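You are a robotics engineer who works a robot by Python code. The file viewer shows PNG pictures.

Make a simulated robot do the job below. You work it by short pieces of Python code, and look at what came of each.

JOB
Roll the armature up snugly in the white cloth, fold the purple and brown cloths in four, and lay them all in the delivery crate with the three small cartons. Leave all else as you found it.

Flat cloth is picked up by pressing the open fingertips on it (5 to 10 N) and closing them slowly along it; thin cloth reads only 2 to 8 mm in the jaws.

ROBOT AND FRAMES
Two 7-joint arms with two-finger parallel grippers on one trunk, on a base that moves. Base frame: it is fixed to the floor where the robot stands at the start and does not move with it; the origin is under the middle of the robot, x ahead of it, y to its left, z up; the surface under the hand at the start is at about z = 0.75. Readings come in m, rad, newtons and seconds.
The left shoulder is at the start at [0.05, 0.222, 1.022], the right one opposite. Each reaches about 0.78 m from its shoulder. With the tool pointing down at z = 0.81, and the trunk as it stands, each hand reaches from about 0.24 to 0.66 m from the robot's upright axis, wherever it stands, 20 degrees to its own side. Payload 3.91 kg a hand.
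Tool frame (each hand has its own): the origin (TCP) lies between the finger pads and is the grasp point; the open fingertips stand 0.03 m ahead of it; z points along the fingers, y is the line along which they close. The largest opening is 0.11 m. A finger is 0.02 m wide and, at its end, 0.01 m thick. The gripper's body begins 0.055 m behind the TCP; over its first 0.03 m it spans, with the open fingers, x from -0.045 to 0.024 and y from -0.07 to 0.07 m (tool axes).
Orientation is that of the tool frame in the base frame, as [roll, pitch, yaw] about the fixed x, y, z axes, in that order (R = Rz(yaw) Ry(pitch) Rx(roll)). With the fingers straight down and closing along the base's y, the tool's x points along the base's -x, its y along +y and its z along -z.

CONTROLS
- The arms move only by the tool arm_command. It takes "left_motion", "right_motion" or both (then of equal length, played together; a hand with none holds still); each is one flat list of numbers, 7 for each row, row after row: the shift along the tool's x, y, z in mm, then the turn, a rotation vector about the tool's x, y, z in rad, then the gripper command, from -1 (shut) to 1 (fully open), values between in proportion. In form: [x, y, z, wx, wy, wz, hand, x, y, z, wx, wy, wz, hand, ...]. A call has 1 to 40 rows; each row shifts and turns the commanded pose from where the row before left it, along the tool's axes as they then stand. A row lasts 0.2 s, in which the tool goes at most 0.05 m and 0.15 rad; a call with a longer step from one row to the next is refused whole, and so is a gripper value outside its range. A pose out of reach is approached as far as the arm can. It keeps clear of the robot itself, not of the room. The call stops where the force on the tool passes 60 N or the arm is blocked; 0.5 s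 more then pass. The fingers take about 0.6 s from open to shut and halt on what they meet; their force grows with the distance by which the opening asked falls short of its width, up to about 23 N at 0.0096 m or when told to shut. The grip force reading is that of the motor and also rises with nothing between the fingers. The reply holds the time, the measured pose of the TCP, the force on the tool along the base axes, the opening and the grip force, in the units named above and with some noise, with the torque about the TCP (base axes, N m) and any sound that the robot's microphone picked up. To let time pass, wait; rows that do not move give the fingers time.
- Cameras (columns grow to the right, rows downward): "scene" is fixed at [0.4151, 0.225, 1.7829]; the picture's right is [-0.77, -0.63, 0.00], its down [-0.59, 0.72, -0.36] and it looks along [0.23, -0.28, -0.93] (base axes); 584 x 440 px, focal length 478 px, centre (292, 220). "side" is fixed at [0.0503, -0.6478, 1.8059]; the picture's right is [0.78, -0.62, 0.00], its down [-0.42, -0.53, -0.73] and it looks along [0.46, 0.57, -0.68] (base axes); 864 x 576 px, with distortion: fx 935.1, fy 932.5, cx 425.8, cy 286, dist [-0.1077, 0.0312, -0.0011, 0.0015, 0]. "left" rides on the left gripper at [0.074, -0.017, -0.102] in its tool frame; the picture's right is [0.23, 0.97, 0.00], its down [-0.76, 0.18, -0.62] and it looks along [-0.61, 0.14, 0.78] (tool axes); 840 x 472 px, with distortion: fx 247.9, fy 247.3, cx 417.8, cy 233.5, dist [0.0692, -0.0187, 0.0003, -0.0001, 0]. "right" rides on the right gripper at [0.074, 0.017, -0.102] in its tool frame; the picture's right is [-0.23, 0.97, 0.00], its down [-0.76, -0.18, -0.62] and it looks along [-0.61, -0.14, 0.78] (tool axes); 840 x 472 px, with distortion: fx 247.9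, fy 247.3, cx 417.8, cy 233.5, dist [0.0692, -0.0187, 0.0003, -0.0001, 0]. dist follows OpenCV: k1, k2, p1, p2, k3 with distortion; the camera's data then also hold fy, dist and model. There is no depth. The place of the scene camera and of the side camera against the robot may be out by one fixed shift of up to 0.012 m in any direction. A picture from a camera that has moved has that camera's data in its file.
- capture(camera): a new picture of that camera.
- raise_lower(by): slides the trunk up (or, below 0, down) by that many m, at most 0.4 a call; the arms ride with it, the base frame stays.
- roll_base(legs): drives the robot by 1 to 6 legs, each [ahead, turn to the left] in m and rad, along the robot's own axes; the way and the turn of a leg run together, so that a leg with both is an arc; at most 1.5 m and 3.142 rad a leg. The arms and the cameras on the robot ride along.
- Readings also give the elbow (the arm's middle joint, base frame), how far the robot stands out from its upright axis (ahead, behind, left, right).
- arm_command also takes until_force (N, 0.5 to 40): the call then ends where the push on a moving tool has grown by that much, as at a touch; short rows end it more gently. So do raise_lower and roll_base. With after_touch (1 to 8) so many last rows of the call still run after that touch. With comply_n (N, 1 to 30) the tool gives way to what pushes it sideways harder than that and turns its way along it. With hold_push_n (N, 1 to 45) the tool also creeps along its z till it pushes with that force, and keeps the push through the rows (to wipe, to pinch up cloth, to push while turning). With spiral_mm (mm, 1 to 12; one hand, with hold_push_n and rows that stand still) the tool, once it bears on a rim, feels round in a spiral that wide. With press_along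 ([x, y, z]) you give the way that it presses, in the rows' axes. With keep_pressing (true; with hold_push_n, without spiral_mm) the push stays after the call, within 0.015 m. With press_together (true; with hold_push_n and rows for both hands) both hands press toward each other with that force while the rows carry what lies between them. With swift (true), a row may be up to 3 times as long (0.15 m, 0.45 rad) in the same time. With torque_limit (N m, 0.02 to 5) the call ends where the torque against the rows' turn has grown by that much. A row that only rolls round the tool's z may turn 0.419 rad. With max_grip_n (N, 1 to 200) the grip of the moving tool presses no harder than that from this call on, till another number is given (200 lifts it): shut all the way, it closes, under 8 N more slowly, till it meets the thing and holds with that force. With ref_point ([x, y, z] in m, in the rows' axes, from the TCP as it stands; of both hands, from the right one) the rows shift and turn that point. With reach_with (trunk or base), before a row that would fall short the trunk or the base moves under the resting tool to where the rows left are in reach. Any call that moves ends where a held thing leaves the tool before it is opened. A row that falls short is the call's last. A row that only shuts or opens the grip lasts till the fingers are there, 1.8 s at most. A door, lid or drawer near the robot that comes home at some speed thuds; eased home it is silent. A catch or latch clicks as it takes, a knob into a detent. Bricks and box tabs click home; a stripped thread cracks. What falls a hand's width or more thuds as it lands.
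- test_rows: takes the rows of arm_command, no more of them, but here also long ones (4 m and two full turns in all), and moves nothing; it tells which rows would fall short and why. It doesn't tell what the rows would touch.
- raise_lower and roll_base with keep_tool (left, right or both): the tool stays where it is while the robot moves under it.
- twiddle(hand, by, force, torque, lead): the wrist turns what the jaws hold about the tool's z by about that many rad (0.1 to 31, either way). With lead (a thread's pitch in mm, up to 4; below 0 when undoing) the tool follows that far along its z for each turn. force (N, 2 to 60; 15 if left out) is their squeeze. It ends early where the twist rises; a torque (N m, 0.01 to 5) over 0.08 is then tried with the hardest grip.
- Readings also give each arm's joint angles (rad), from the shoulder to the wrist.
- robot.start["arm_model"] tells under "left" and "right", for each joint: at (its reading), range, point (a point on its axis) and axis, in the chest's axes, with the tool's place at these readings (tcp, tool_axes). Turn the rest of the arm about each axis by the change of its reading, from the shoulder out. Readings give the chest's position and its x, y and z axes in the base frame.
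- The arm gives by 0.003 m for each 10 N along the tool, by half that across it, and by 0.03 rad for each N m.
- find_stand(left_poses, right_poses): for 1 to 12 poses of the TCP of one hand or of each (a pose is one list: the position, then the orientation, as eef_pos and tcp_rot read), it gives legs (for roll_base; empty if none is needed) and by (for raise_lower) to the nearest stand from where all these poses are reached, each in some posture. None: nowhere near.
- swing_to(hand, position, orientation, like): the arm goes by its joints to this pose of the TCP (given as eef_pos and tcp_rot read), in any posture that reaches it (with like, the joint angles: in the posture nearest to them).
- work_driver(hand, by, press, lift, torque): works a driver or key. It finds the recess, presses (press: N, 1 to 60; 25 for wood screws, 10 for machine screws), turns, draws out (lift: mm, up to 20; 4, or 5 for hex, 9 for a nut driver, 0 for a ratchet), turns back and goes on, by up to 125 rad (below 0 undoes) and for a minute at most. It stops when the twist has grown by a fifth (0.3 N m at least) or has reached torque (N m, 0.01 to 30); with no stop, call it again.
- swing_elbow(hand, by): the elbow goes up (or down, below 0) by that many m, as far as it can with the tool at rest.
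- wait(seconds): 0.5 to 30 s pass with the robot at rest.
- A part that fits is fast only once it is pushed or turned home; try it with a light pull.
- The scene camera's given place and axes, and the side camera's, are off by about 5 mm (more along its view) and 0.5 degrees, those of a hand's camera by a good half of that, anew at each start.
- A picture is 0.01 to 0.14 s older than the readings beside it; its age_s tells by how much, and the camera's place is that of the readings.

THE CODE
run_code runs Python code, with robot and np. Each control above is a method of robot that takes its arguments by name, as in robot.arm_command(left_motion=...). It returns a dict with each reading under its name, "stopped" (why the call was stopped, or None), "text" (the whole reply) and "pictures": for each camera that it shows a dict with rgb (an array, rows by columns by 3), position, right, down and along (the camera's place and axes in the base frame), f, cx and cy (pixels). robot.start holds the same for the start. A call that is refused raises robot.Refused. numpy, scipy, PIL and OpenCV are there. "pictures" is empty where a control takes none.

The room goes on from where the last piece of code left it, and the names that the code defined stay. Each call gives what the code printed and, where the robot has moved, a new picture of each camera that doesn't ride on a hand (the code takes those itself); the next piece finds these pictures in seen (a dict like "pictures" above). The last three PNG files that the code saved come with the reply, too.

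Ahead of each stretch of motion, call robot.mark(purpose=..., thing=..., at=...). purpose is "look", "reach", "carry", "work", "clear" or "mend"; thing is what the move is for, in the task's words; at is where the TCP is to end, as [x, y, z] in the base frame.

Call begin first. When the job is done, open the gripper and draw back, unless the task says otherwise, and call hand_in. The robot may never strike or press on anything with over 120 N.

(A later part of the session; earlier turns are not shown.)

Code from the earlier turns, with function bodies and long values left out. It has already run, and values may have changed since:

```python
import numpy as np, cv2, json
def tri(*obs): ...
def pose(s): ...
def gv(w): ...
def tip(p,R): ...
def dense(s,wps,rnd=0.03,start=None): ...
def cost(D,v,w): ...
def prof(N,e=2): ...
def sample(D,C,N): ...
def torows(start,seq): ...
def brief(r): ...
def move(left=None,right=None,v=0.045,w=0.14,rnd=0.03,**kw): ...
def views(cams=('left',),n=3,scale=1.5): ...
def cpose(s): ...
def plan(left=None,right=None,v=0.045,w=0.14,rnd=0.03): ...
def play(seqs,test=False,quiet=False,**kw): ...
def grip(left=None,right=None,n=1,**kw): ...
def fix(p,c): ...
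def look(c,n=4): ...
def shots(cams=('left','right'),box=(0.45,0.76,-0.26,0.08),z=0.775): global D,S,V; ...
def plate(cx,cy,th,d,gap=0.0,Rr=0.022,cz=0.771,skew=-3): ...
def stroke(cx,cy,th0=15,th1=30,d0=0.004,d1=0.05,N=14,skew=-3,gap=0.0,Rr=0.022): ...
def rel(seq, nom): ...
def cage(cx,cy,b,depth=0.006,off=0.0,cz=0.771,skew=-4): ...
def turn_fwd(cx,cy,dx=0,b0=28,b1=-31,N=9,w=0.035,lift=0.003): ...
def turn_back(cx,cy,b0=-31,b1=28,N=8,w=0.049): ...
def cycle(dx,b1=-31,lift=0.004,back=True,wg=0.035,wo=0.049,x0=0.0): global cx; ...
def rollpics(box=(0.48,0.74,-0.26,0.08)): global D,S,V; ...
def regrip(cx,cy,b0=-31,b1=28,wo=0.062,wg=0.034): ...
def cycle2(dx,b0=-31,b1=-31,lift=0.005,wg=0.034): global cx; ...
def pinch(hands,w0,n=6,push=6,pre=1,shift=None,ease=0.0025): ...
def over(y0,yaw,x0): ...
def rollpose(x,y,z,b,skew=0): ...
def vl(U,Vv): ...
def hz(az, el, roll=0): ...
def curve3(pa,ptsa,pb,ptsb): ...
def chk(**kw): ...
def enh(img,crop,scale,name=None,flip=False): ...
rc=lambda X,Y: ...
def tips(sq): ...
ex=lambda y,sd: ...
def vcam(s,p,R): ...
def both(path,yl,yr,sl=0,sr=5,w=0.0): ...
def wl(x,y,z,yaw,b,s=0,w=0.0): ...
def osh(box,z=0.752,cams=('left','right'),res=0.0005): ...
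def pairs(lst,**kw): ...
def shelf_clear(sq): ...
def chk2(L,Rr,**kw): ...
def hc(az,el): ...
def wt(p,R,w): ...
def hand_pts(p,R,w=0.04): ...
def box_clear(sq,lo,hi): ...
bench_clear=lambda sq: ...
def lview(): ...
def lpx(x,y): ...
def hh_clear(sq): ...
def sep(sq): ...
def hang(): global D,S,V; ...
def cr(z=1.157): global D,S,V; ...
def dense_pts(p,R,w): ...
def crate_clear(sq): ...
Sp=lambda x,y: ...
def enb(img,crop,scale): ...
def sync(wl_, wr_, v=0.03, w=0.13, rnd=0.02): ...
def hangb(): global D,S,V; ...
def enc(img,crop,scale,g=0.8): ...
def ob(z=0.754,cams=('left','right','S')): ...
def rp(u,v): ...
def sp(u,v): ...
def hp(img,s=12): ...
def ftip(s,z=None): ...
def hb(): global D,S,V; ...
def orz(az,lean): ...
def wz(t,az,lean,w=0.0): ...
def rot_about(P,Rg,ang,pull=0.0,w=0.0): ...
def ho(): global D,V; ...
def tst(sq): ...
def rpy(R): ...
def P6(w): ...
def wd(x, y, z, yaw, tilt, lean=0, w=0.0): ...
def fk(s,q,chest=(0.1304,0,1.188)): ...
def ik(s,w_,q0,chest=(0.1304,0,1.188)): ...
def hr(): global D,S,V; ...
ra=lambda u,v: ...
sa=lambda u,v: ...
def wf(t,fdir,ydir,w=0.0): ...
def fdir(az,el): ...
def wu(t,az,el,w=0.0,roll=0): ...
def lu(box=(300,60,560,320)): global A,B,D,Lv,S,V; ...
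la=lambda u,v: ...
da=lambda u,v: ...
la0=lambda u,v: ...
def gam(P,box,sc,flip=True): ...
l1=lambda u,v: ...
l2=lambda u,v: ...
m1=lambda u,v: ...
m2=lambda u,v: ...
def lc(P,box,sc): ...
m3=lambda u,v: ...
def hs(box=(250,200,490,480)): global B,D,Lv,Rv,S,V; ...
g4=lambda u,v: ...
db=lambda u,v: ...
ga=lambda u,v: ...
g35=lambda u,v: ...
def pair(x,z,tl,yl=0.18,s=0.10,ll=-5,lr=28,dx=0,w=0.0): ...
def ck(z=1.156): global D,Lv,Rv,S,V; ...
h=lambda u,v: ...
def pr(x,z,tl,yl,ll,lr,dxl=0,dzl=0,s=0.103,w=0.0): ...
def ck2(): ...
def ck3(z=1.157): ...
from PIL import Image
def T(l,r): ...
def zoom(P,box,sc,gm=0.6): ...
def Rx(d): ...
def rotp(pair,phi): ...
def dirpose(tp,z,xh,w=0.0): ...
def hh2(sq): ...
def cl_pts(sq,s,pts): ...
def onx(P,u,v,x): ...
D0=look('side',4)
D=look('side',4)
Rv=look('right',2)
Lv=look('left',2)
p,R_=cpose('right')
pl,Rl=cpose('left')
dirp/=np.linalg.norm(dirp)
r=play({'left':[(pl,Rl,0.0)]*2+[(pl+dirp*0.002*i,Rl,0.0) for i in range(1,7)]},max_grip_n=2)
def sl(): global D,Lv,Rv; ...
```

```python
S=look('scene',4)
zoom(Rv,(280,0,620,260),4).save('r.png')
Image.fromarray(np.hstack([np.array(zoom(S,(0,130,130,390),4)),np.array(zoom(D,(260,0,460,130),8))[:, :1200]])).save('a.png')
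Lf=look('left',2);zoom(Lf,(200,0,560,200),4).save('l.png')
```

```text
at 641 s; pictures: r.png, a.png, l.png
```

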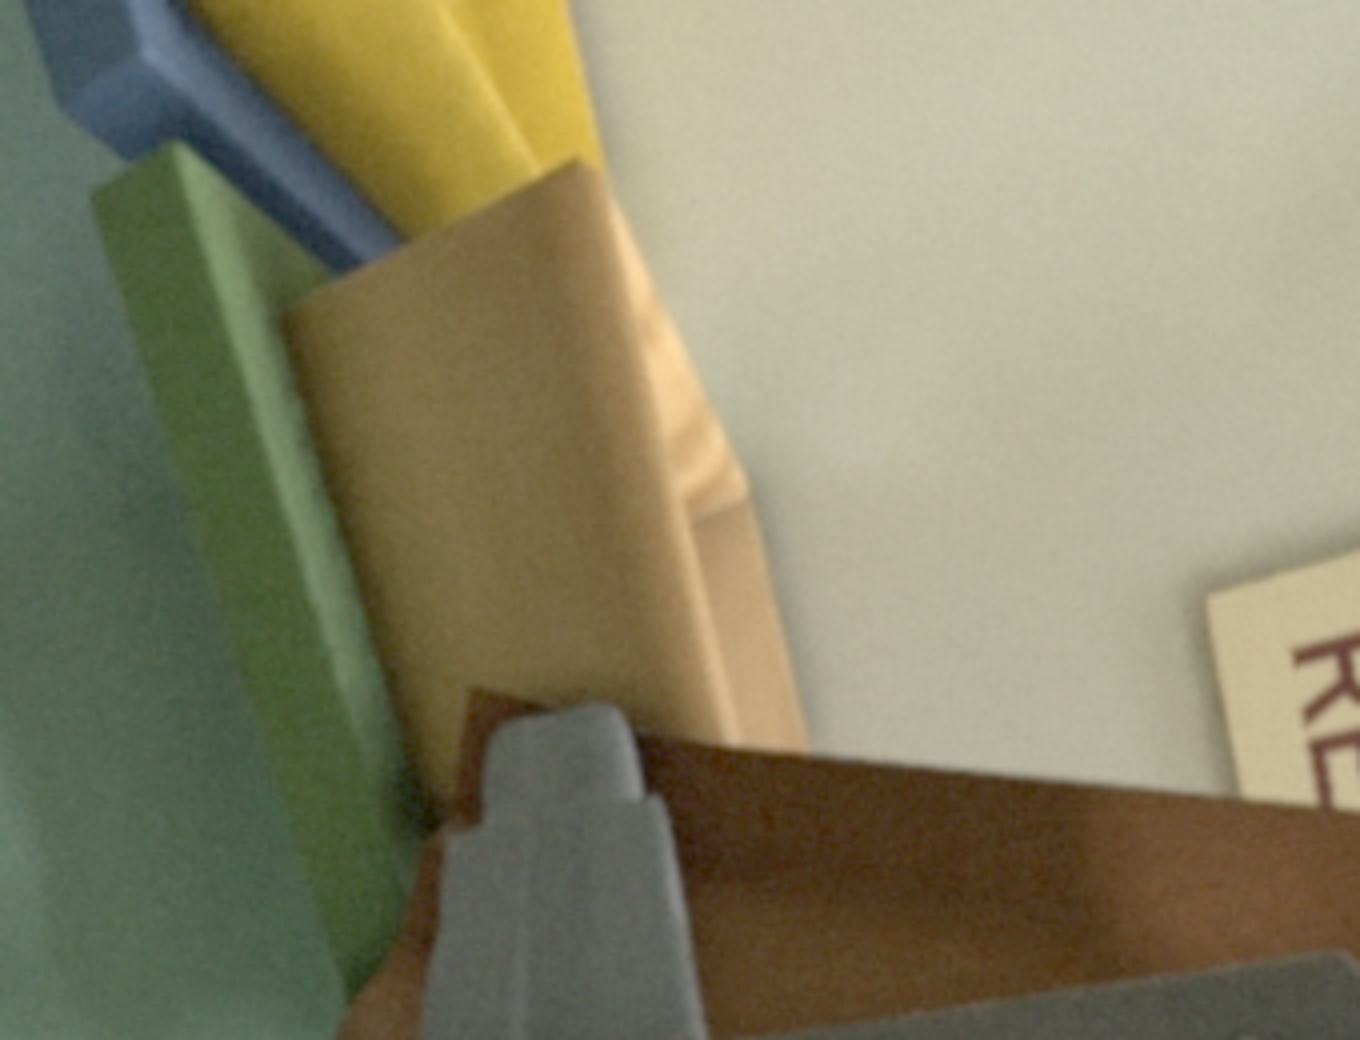

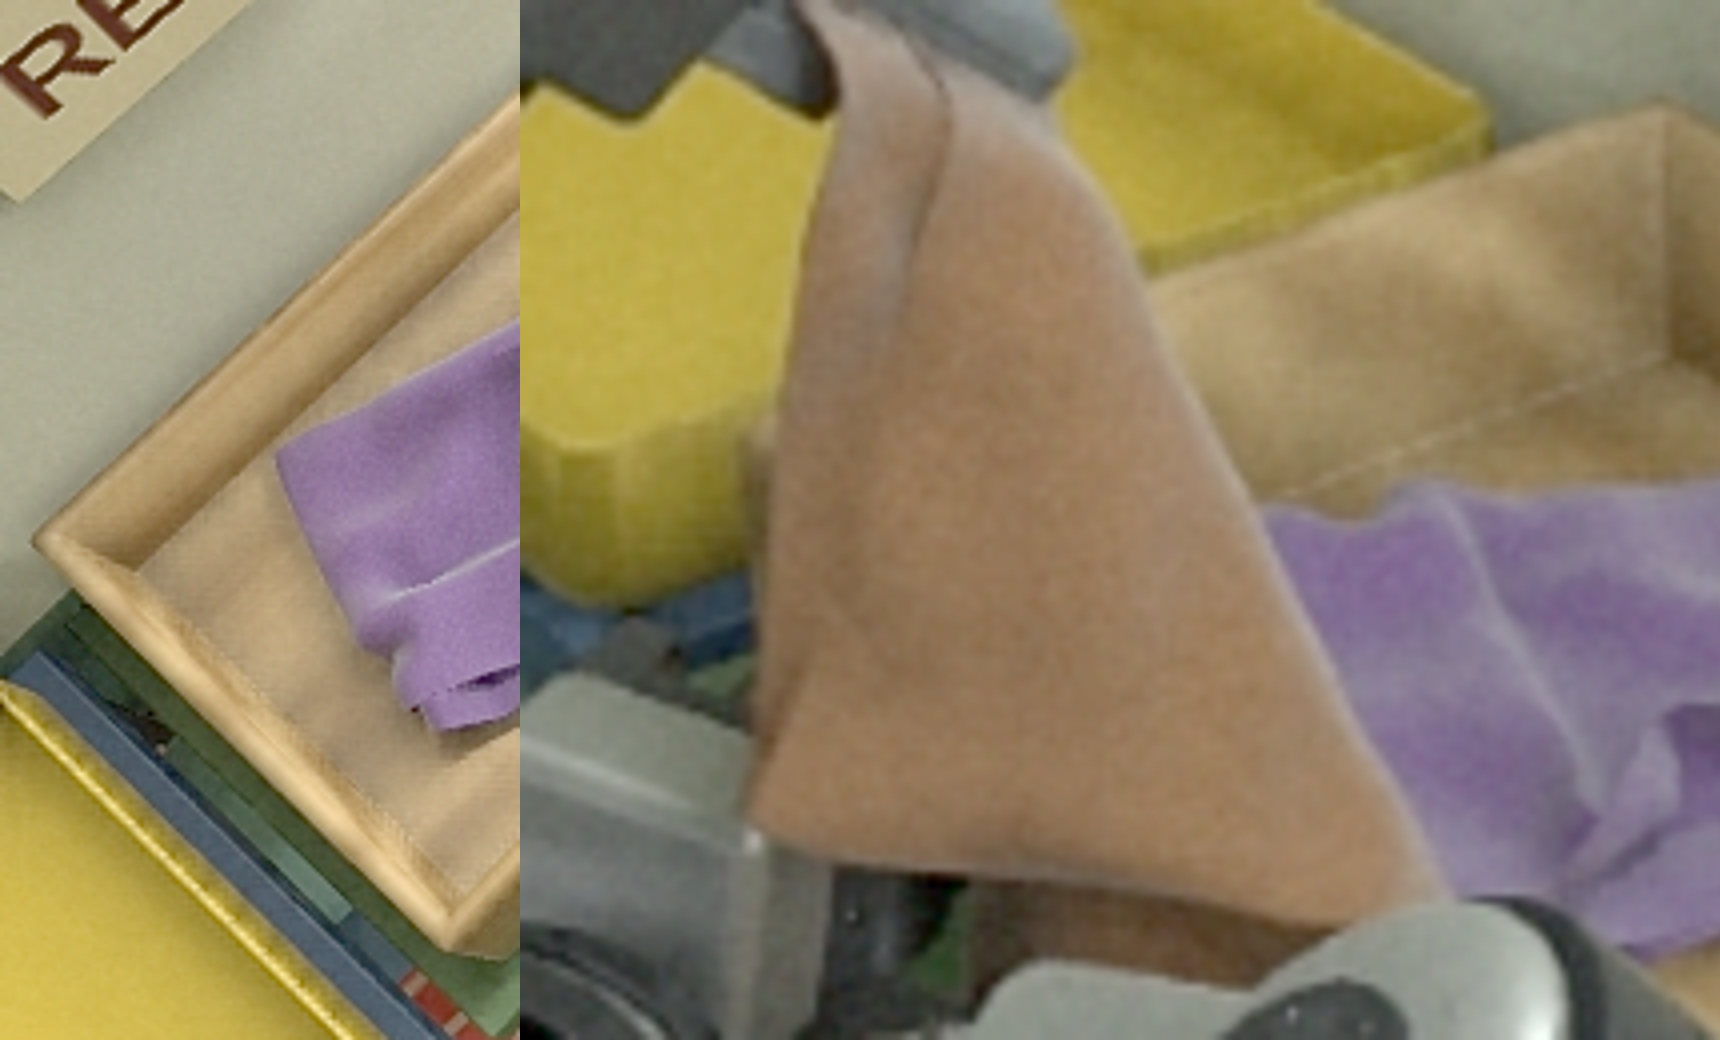

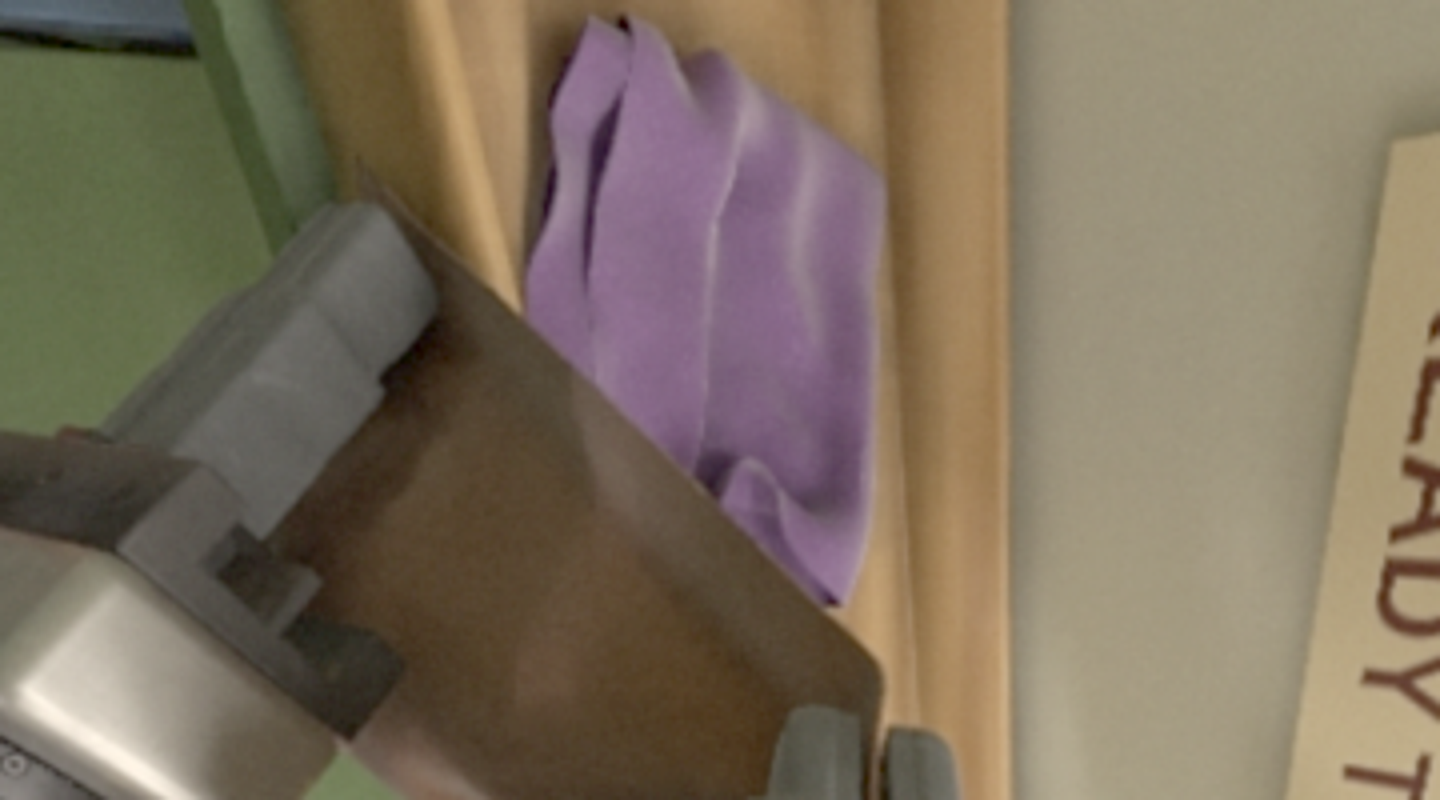

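```python
print('crate back corner',tri((S,8.25,265),(Rv,466.25,119.5)),tri((S,8.25,265),(Rv,466.25,119.5),(D,402.75,12.5)))
print('sign',tri((S,4.5,180.75),(Rv,581.5,149.25)),tri((Lf,548,35.25),(Rv,581.5,149.25)))
print('shelf top corner',tri((S,124.25,388.25),(Rv,323.75,35)))
print('crate front top corner',tri((S,448/4,130+950/4),(Rv,280+578/4,160/4)))
for u,v in((175,140),(92,195),(400,880),(345,990),(285,320),(440,820)): print((u,v),onx(Rv,280+u/4,v/4,0.577).round(4),onx(Rv,280+u/4,v/4,0.59).round(4))
```

```text
crate back corner (array([0.7861, 0.3295, 1.1965]), [0.0005, 0.0005]) (array([0.786 , 0.3294, 1.196 ]), [0.0006, 0.0008, 0.0008])
sign (array([0.7906, 0.2518, 1.3113]), [0.0008, 0.0008]) (array([0.7824, 0.2507, 1.309 ]), [0.0017, 0.0017])
shelf top corner (array([0.579 , 0.3476, 1.1438]), [0.0002, 0.0002])
crate front top corner (array([0.5935, 0.3306, 1.1945]), [0.0008, 0.0008])
(175, 140) [0.577  0.3459 1.1449] [0.59   0.3555 1.1383]
(92, 195) [0.577  0.3454 1.13  ] [0.59   0.3549 1.122 ]
(400, 880) [0.577  0.2416 1.1444] [0.59   0.2413 1.1378]
(345, 990) [0.577  0.227  1.1294] [0.59   0.2253 1.1213]
(285, 320) [0.577  0.3199 1.1528] [0.59  0.327 1.147]
(440, 820) [0.577  0.2487 1.1536] [0.59   0.249  1.1479]
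at 641 s; pictures: none, as the robot has not moved
```

```python
pl,Rl=cpose('left')
robot.mark(purpose='work',thing='brown cloth',at=(cpose('right')[0]+[0.006,0,0]).round(3).tolist())
play({'left':[(pl-dirp*0.003*i,Rl,0.0) for i in (1,2)]},quiet=True)
p,R_=cpose('right')
for k in range(5):
    p=p+np.array([0.002,0,0])
    r=play({'right':[(p,R_,0.0)]*2},quiet=True)
    print('tips',(pose('right')[0]+0.03*pose('right')[1][:,2]).round(4),r['right_ft_force'],r['left_gripper_force'])
    if r['right_ft_force'][0]<-8: break
sl()
```

```text
tips [0.5866 0.2493 1.1693] [-2.2, -0.9, -5.0] 3.4
tips [0.5877 0.2496 1.1692] [-4.9, -1.8, -5.1] 2.9
tips [0.5878 0.2494 1.1691] [-6.5, -1.5, -4.8] 3.3
tips [0.5878 0.2496 1.1691] [-10.9, -3.2, -4.9] 3.1
at 643 s; pictures: scene, side, a.png, l.png, r.png
```

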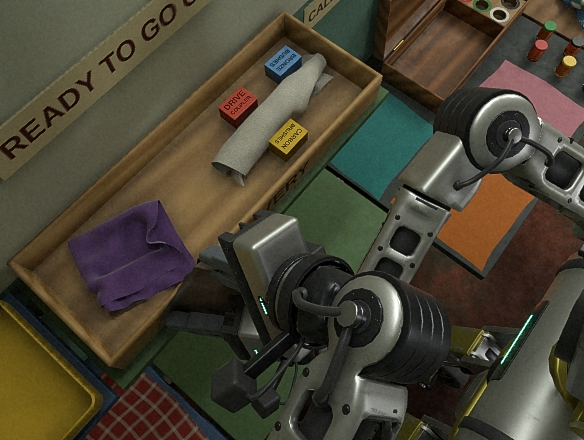

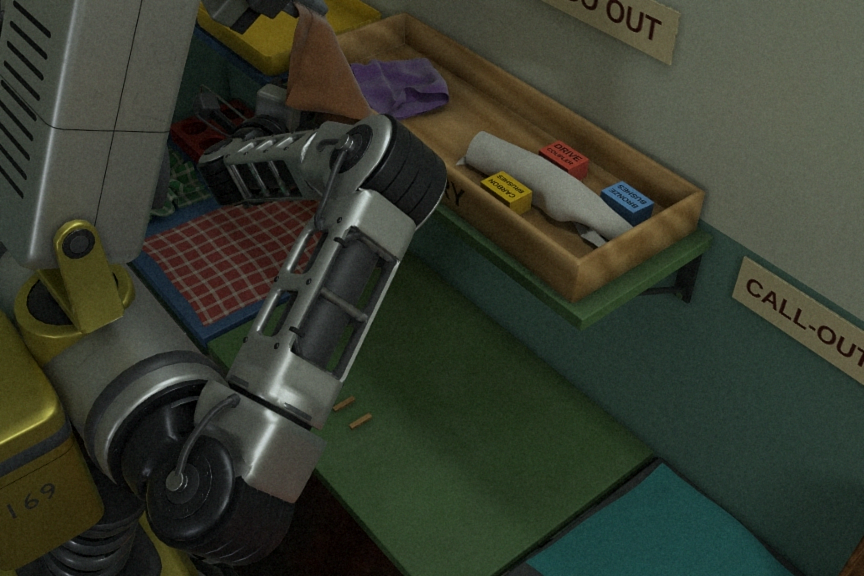

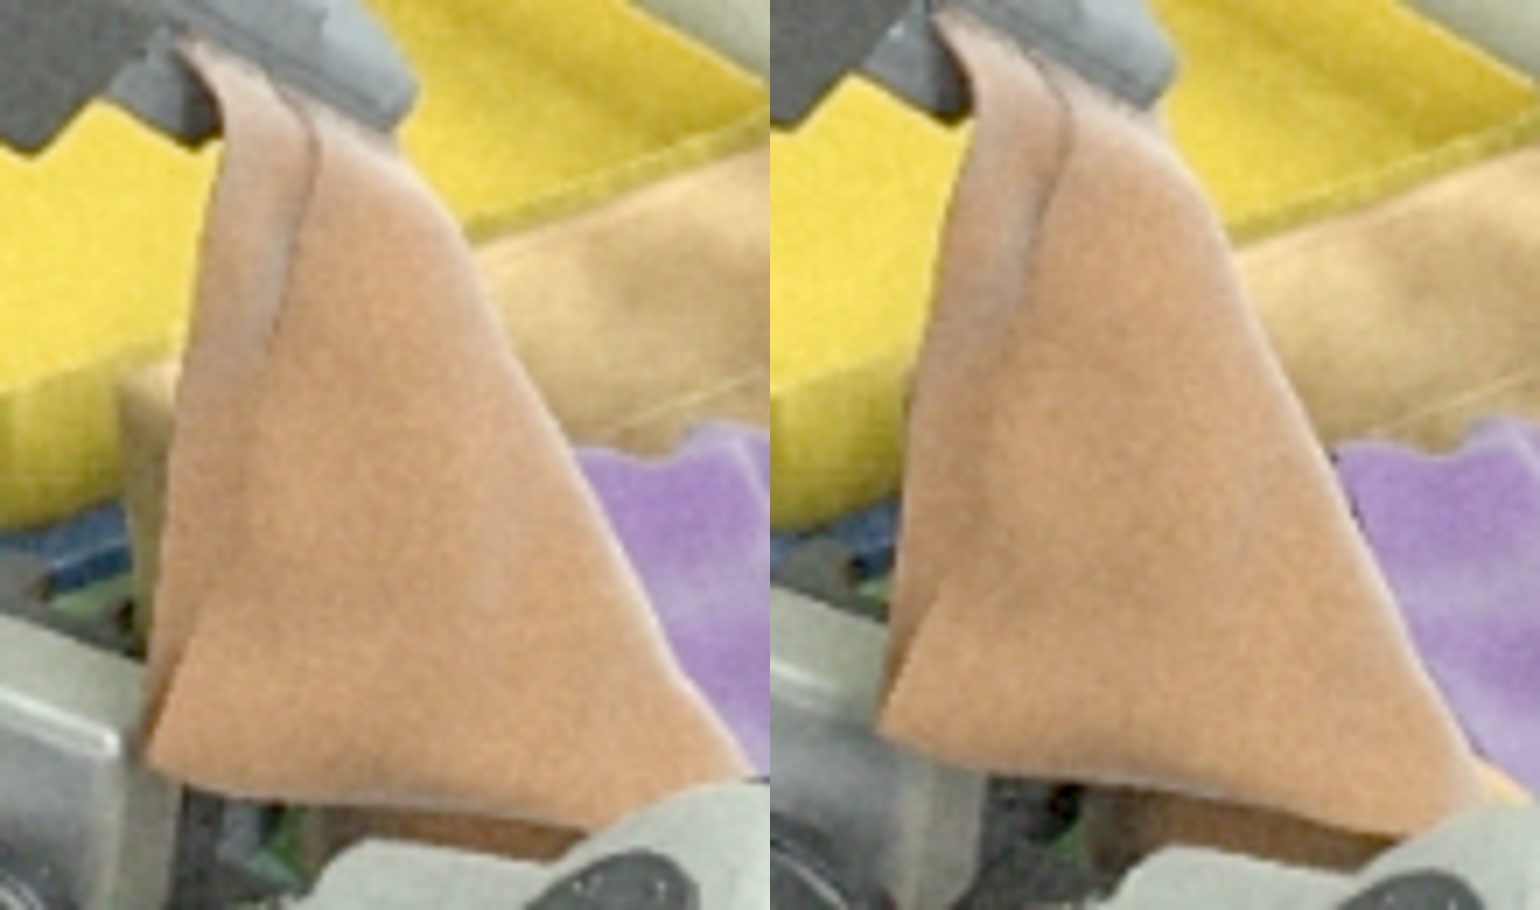

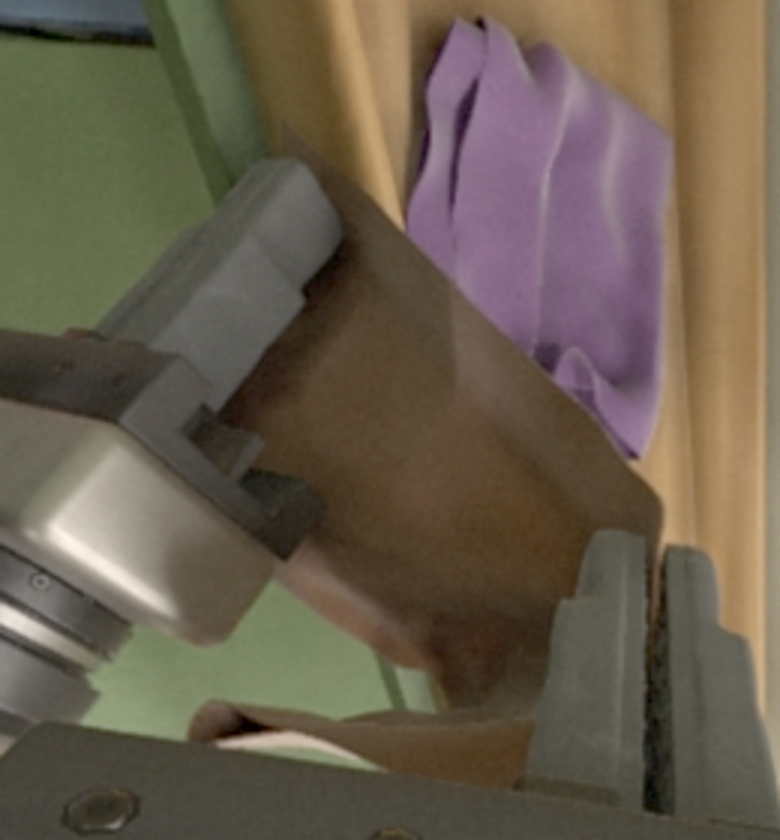

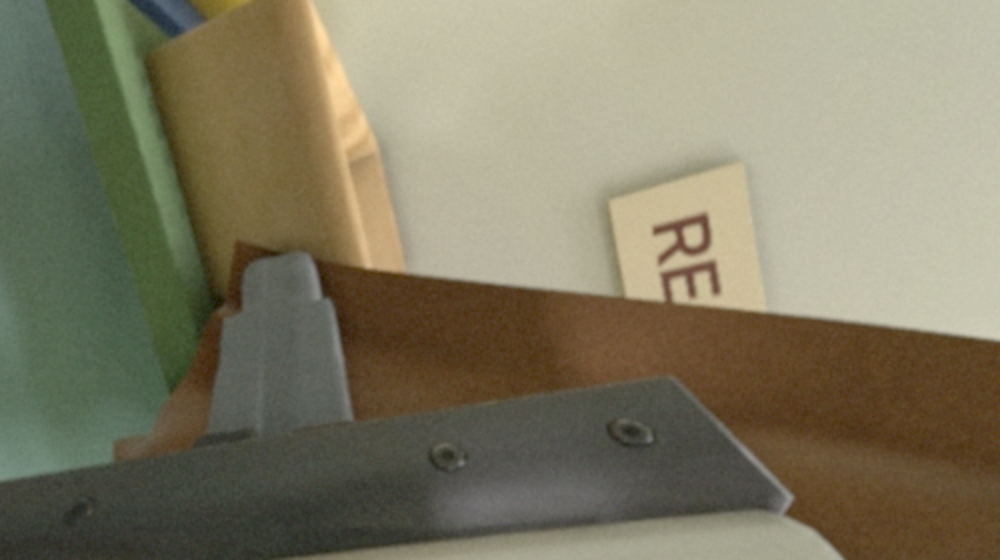

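```python
pl,Rl=cpose('left')
robot.mark(purpose='work',thing='brown cloth',at=(pl+0.014*dirp).round(3).tolist())
r=play({'left':[(pl,Rl,0.0)]+[(pl+dirp*0.002*i,Rl,0.0) for i in range(1,8)]},max_grip_n=1.2)
sl()
```

```text
left [0.527  0.1669 1.3571] z [ 0.75  0.1  -0.66] x [0.14 0.94 0.31] w 0.0029 g 1.9 F [1.6, 1.9, -5.9] el [0.331, 0.407, 1.368] q [2.436, 0.733, -1.459, 1.927, 1.59, -1.777, -0.707]
right [0.5624 0.2344 1.1734] z [ 0.85  0.51 -0.13] x [-0.49  0.86  0.16] w 0.0 g 18.3 F [-11.0, -1.9, -3.5] el [0.424, -0.12, 1.326] q [2.114, -0.288, -1.925, 1.67, -2.681, 1.168, 0.656]
t 645.4 stopped None chest [0.129, 0.0, 1.1879] ["left joints allow a turn about the tool's z of: [2.269, -3.665]"]
at 646 s; pictures: scene, side, a.png, l.png, r.png
```

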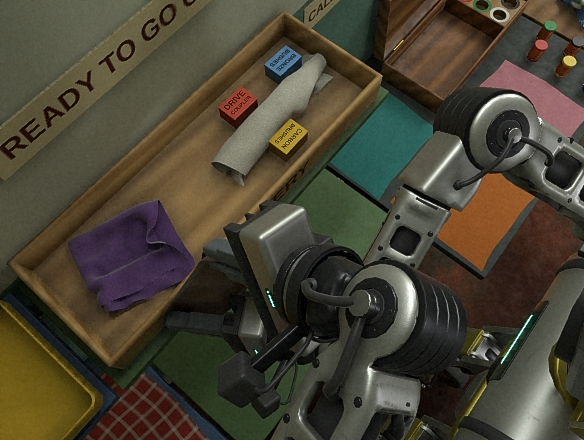

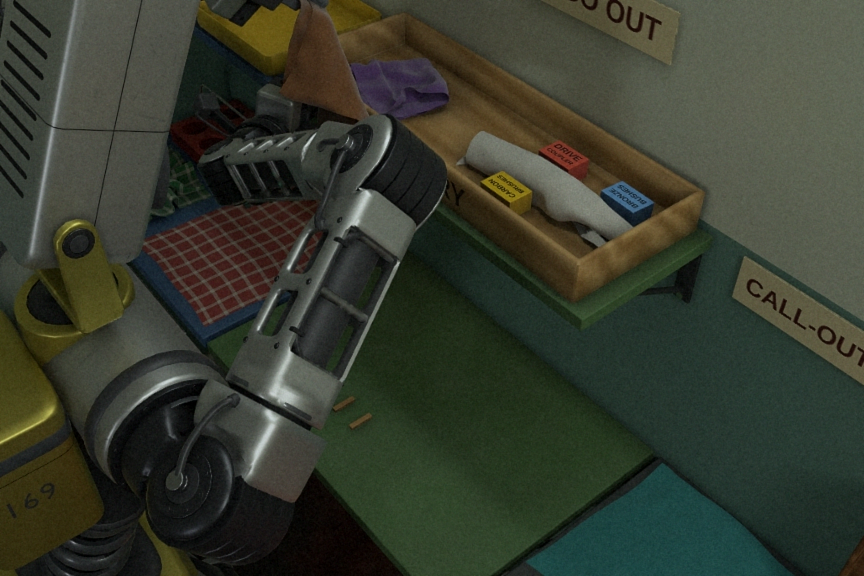

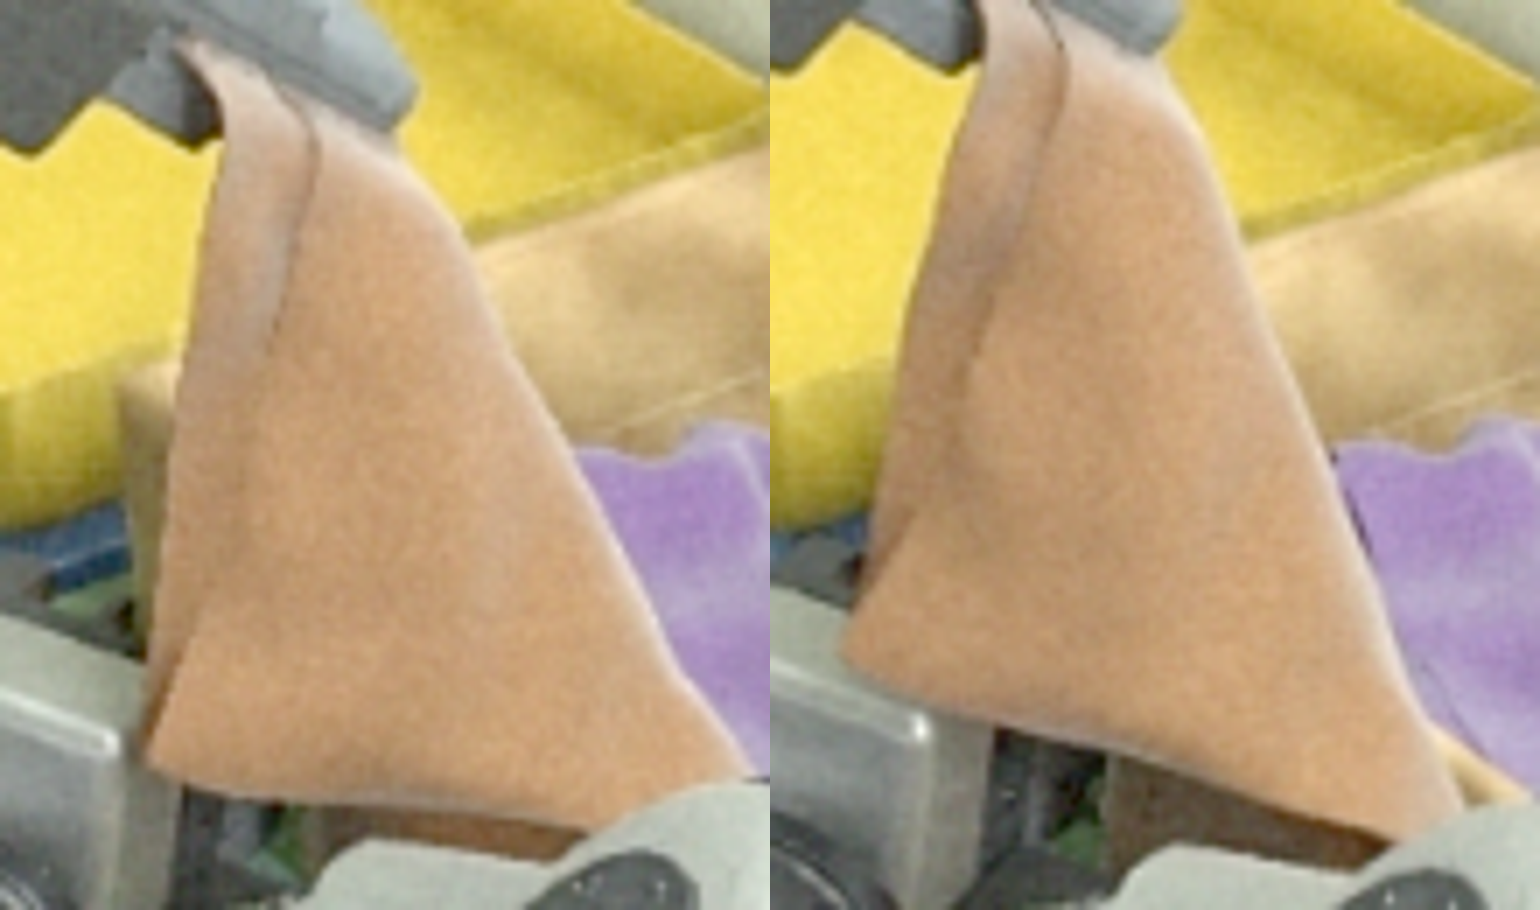

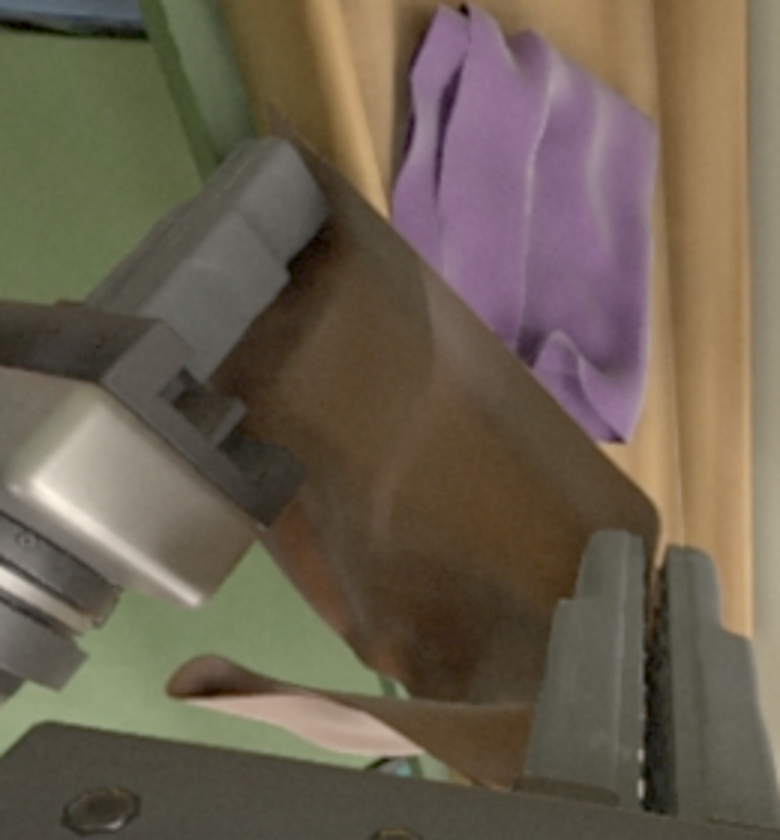

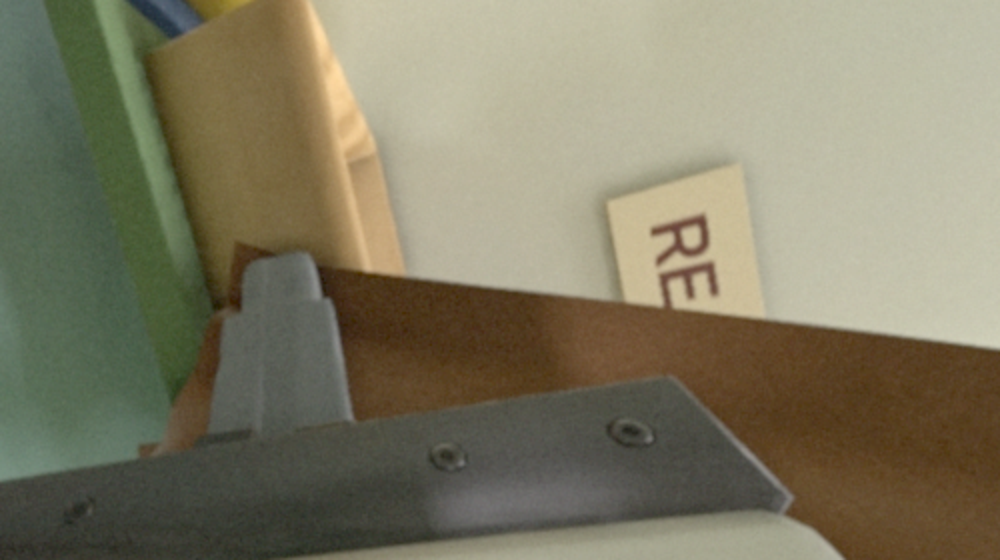

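```python
Dp=D;Lp=Lv
pl,Rl=cpose('left')
d2=np.array([-0.45,-0.45,0.77]);d2/=np.linalg.norm(d2)
robot.mark(purpose='work',thing='brown cloth',at=(pl+0.008*d2).round(3).tolist())
r=play({'left':[(pl+d2*0.002*i,Rl,0.0) for i in range(1,5)]+[(pl+d2*0.008,Rl,0.0)]*2})
D=look('side',4);Rv=look('right',2);Lv=look('left',3)
Image.fromarray(np.hstack([np.array(zoom(Dp,(260,0,380,130),7)),np.array(zoom(D,(260,0,380,130),7))])).save('a.png')
Image.fromarray(np.hstack([np.array(zoom(Lp,(360,130,470,280),7)),np.array(zoom(Lv,(360,130,470,280),7))])).save('l.png')
zoom(Rv,(280,50,840,330),2).save('r.png')
```

```text
left [0.5227 0.1636 1.3643] z [ 0.75  0.1  -0.66] x [0.14 0.94 0.31] w 0.0029 g 1.0 F [0.5, 3.4, -5.3] el [0.33, 0.403, 1.372] q [2.449, 0.717, -1.449, 1.911, 1.602, -1.792, -0.707]
right [0.5624 0.2344 1.1733] z [ 0.85  0.51 -0.13] x [-0.49  0.86  0.16] w 0.0 g 18.1 F [-10.7, -1.8, -3.7] el [0.424, -0.12, 1.326] q [2.112, -0.288, -1.925, 1.67, -2.681, 1.168, 0.656]
t 647.0 stopped None chest [0.129, -0.0001, 1.1879] ["left joints allow a turn about the tool's z of: [2.269, -3.665]"]
at 647 s; pictures: scene, side, a.png, l.png, r.png
```

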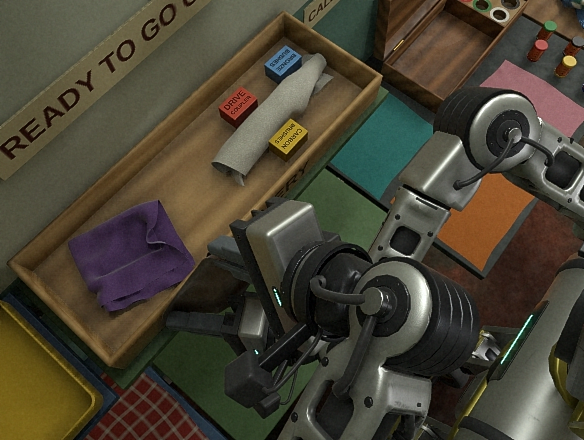

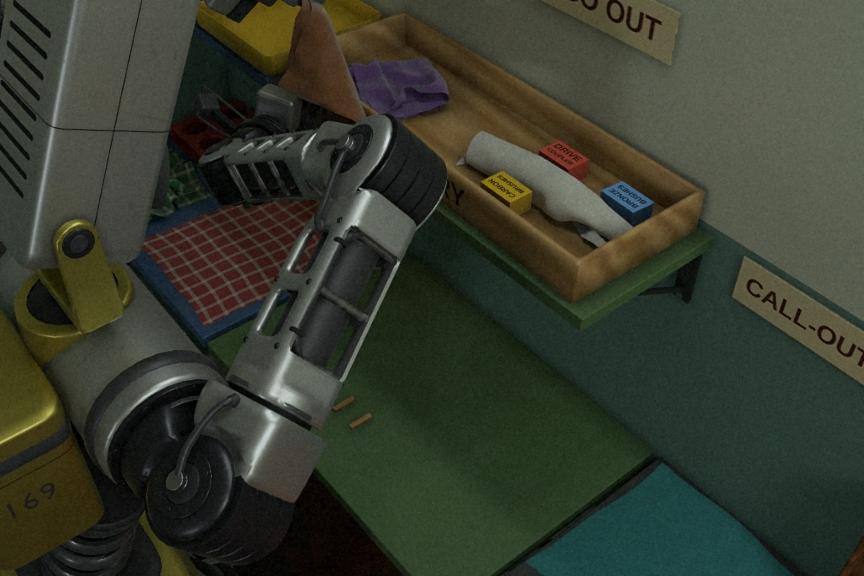

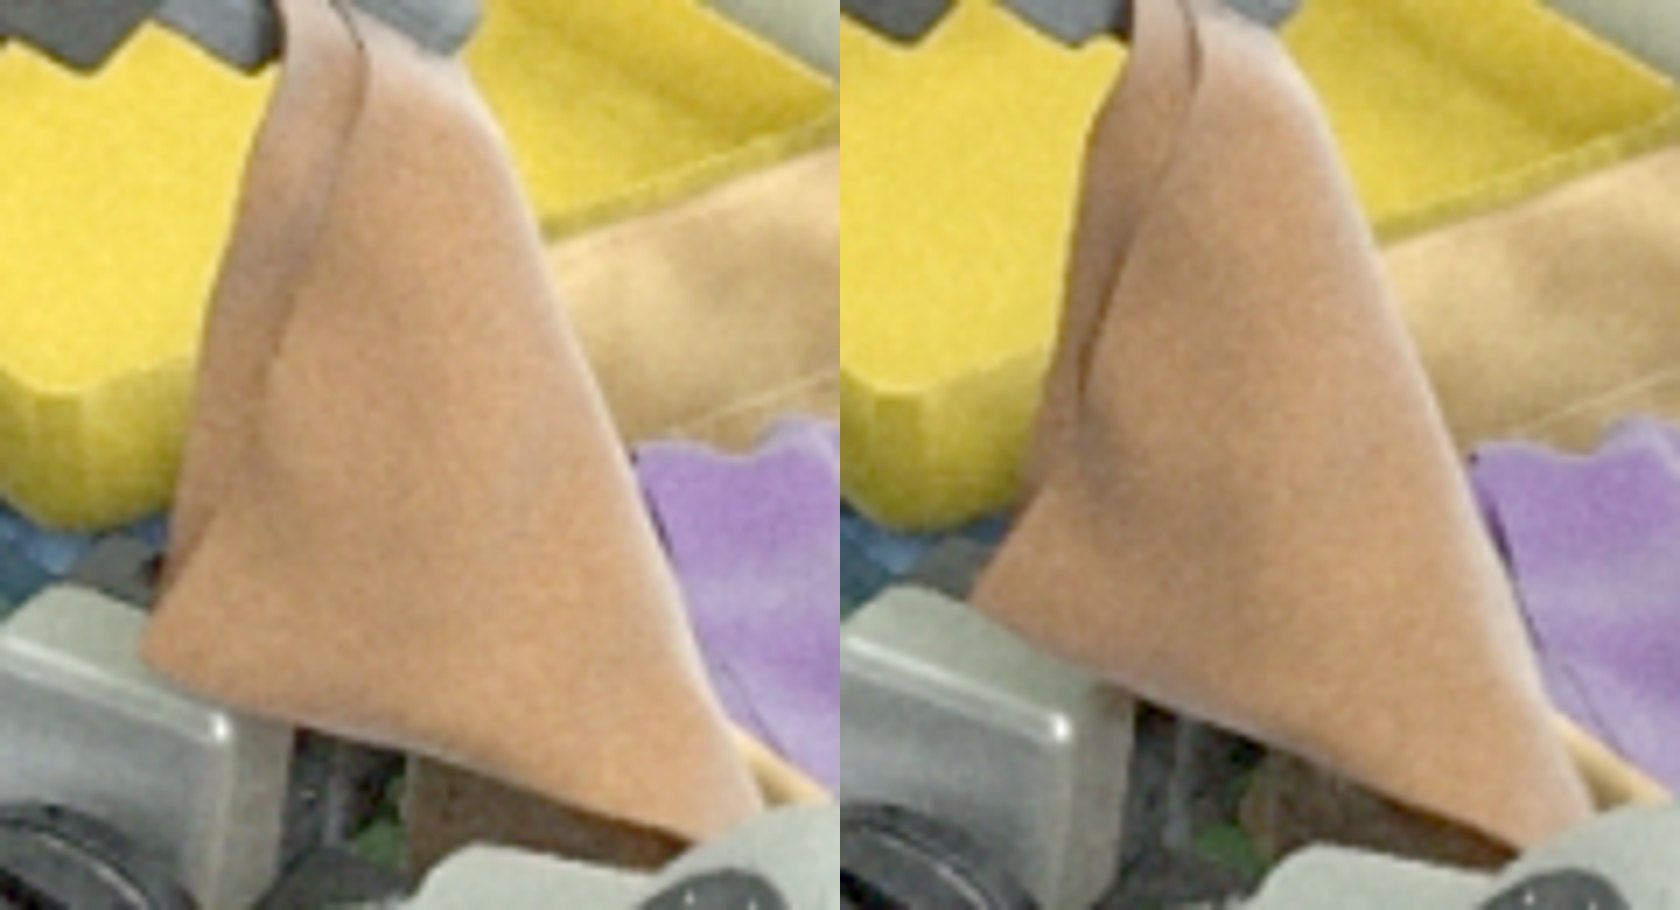

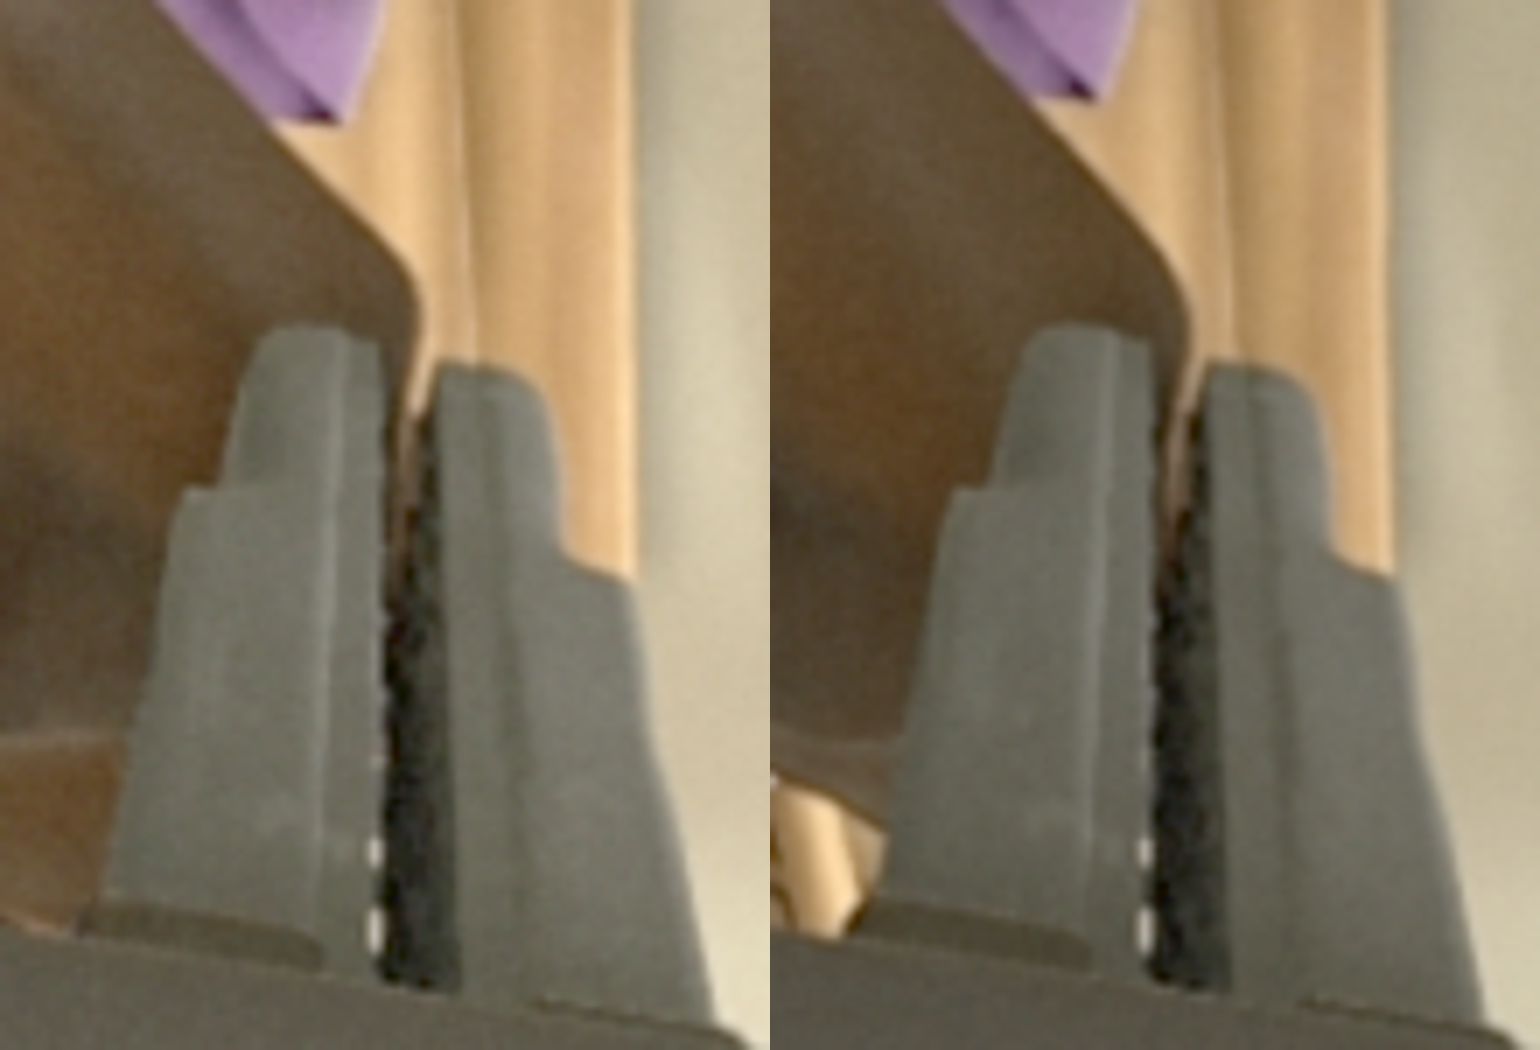

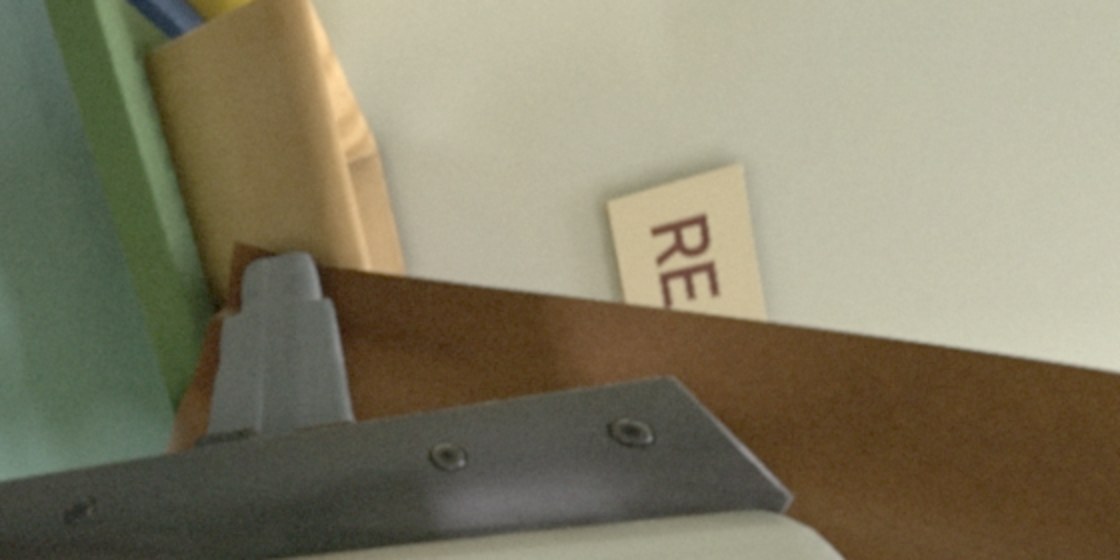

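```python
Dp=D;Lp=Lv
pl,Rl=cpose('left')
d3=np.array([-0.62,-0.70,0.35]);d3/=np.linalg.norm(d3)
sq={'left':[(pl+d3*0.0025*i,Rl,0.0) for i in range(1,5)]+[(pl+d3*0.01,Rl,0.0)]*2}
print(hh2(sq),tst(sq))
robot.mark(purpose='work',thing='brown cloth',at=(pl+0.01*d3).round(3).tolist())
r=play(sq)
def sl2():
    global D,Rv,Lv
    D=look('side',4);Rv=look('right',2);Lv=look('left',3)
    Image.fromarray(np.hstack([np.array(zoom(Dp,(260,0,380,130),7)),np.array(zoom(D,(260,0,380,130),7))])).save('a.png')
    Image.fromarray(np.hstack([np.array(zoom(Lp,(230,30,470,280),3)),np.array(zoom(Lv,(230,30,470,280),3))])).save('l.png')
    zoom(Rv,(280,50,840,330),2).save('r.png')
sl2()
```

```text
0.088 6 rows: every row is in reach
left [0.5175 0.1572 1.3676] z [ 0.75  0.1  -0.66] x [0.14 0.94 0.31] w 0.0032 g 1.8 F [1.2, 3.6, -4.6] el [0.33, 0.398, 1.376] q [2.459, 0.696, -1.44, 1.904, 1.616, -1.805, -0.691]
right [0.5624 0.2344 1.1732] z [ 0.85  0.51 -0.13] x [-0.49  0.86  0.16] w 0.0 g 18.4 F [-10.8, -2.0, -3.8] el [0.424, -0.12, 1.326] q [2.112, -0.288, -1.925, 1.672, -2.681, 1.168, 0.656]
t 648.7 stopped None chest [0.1291, 0.0, 1.1879] ["left joints allow a turn about the tool's z of: [2.269, -3.665]"]
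at 649 s; pictures: scene, side, a.png, l.png, r.png
```

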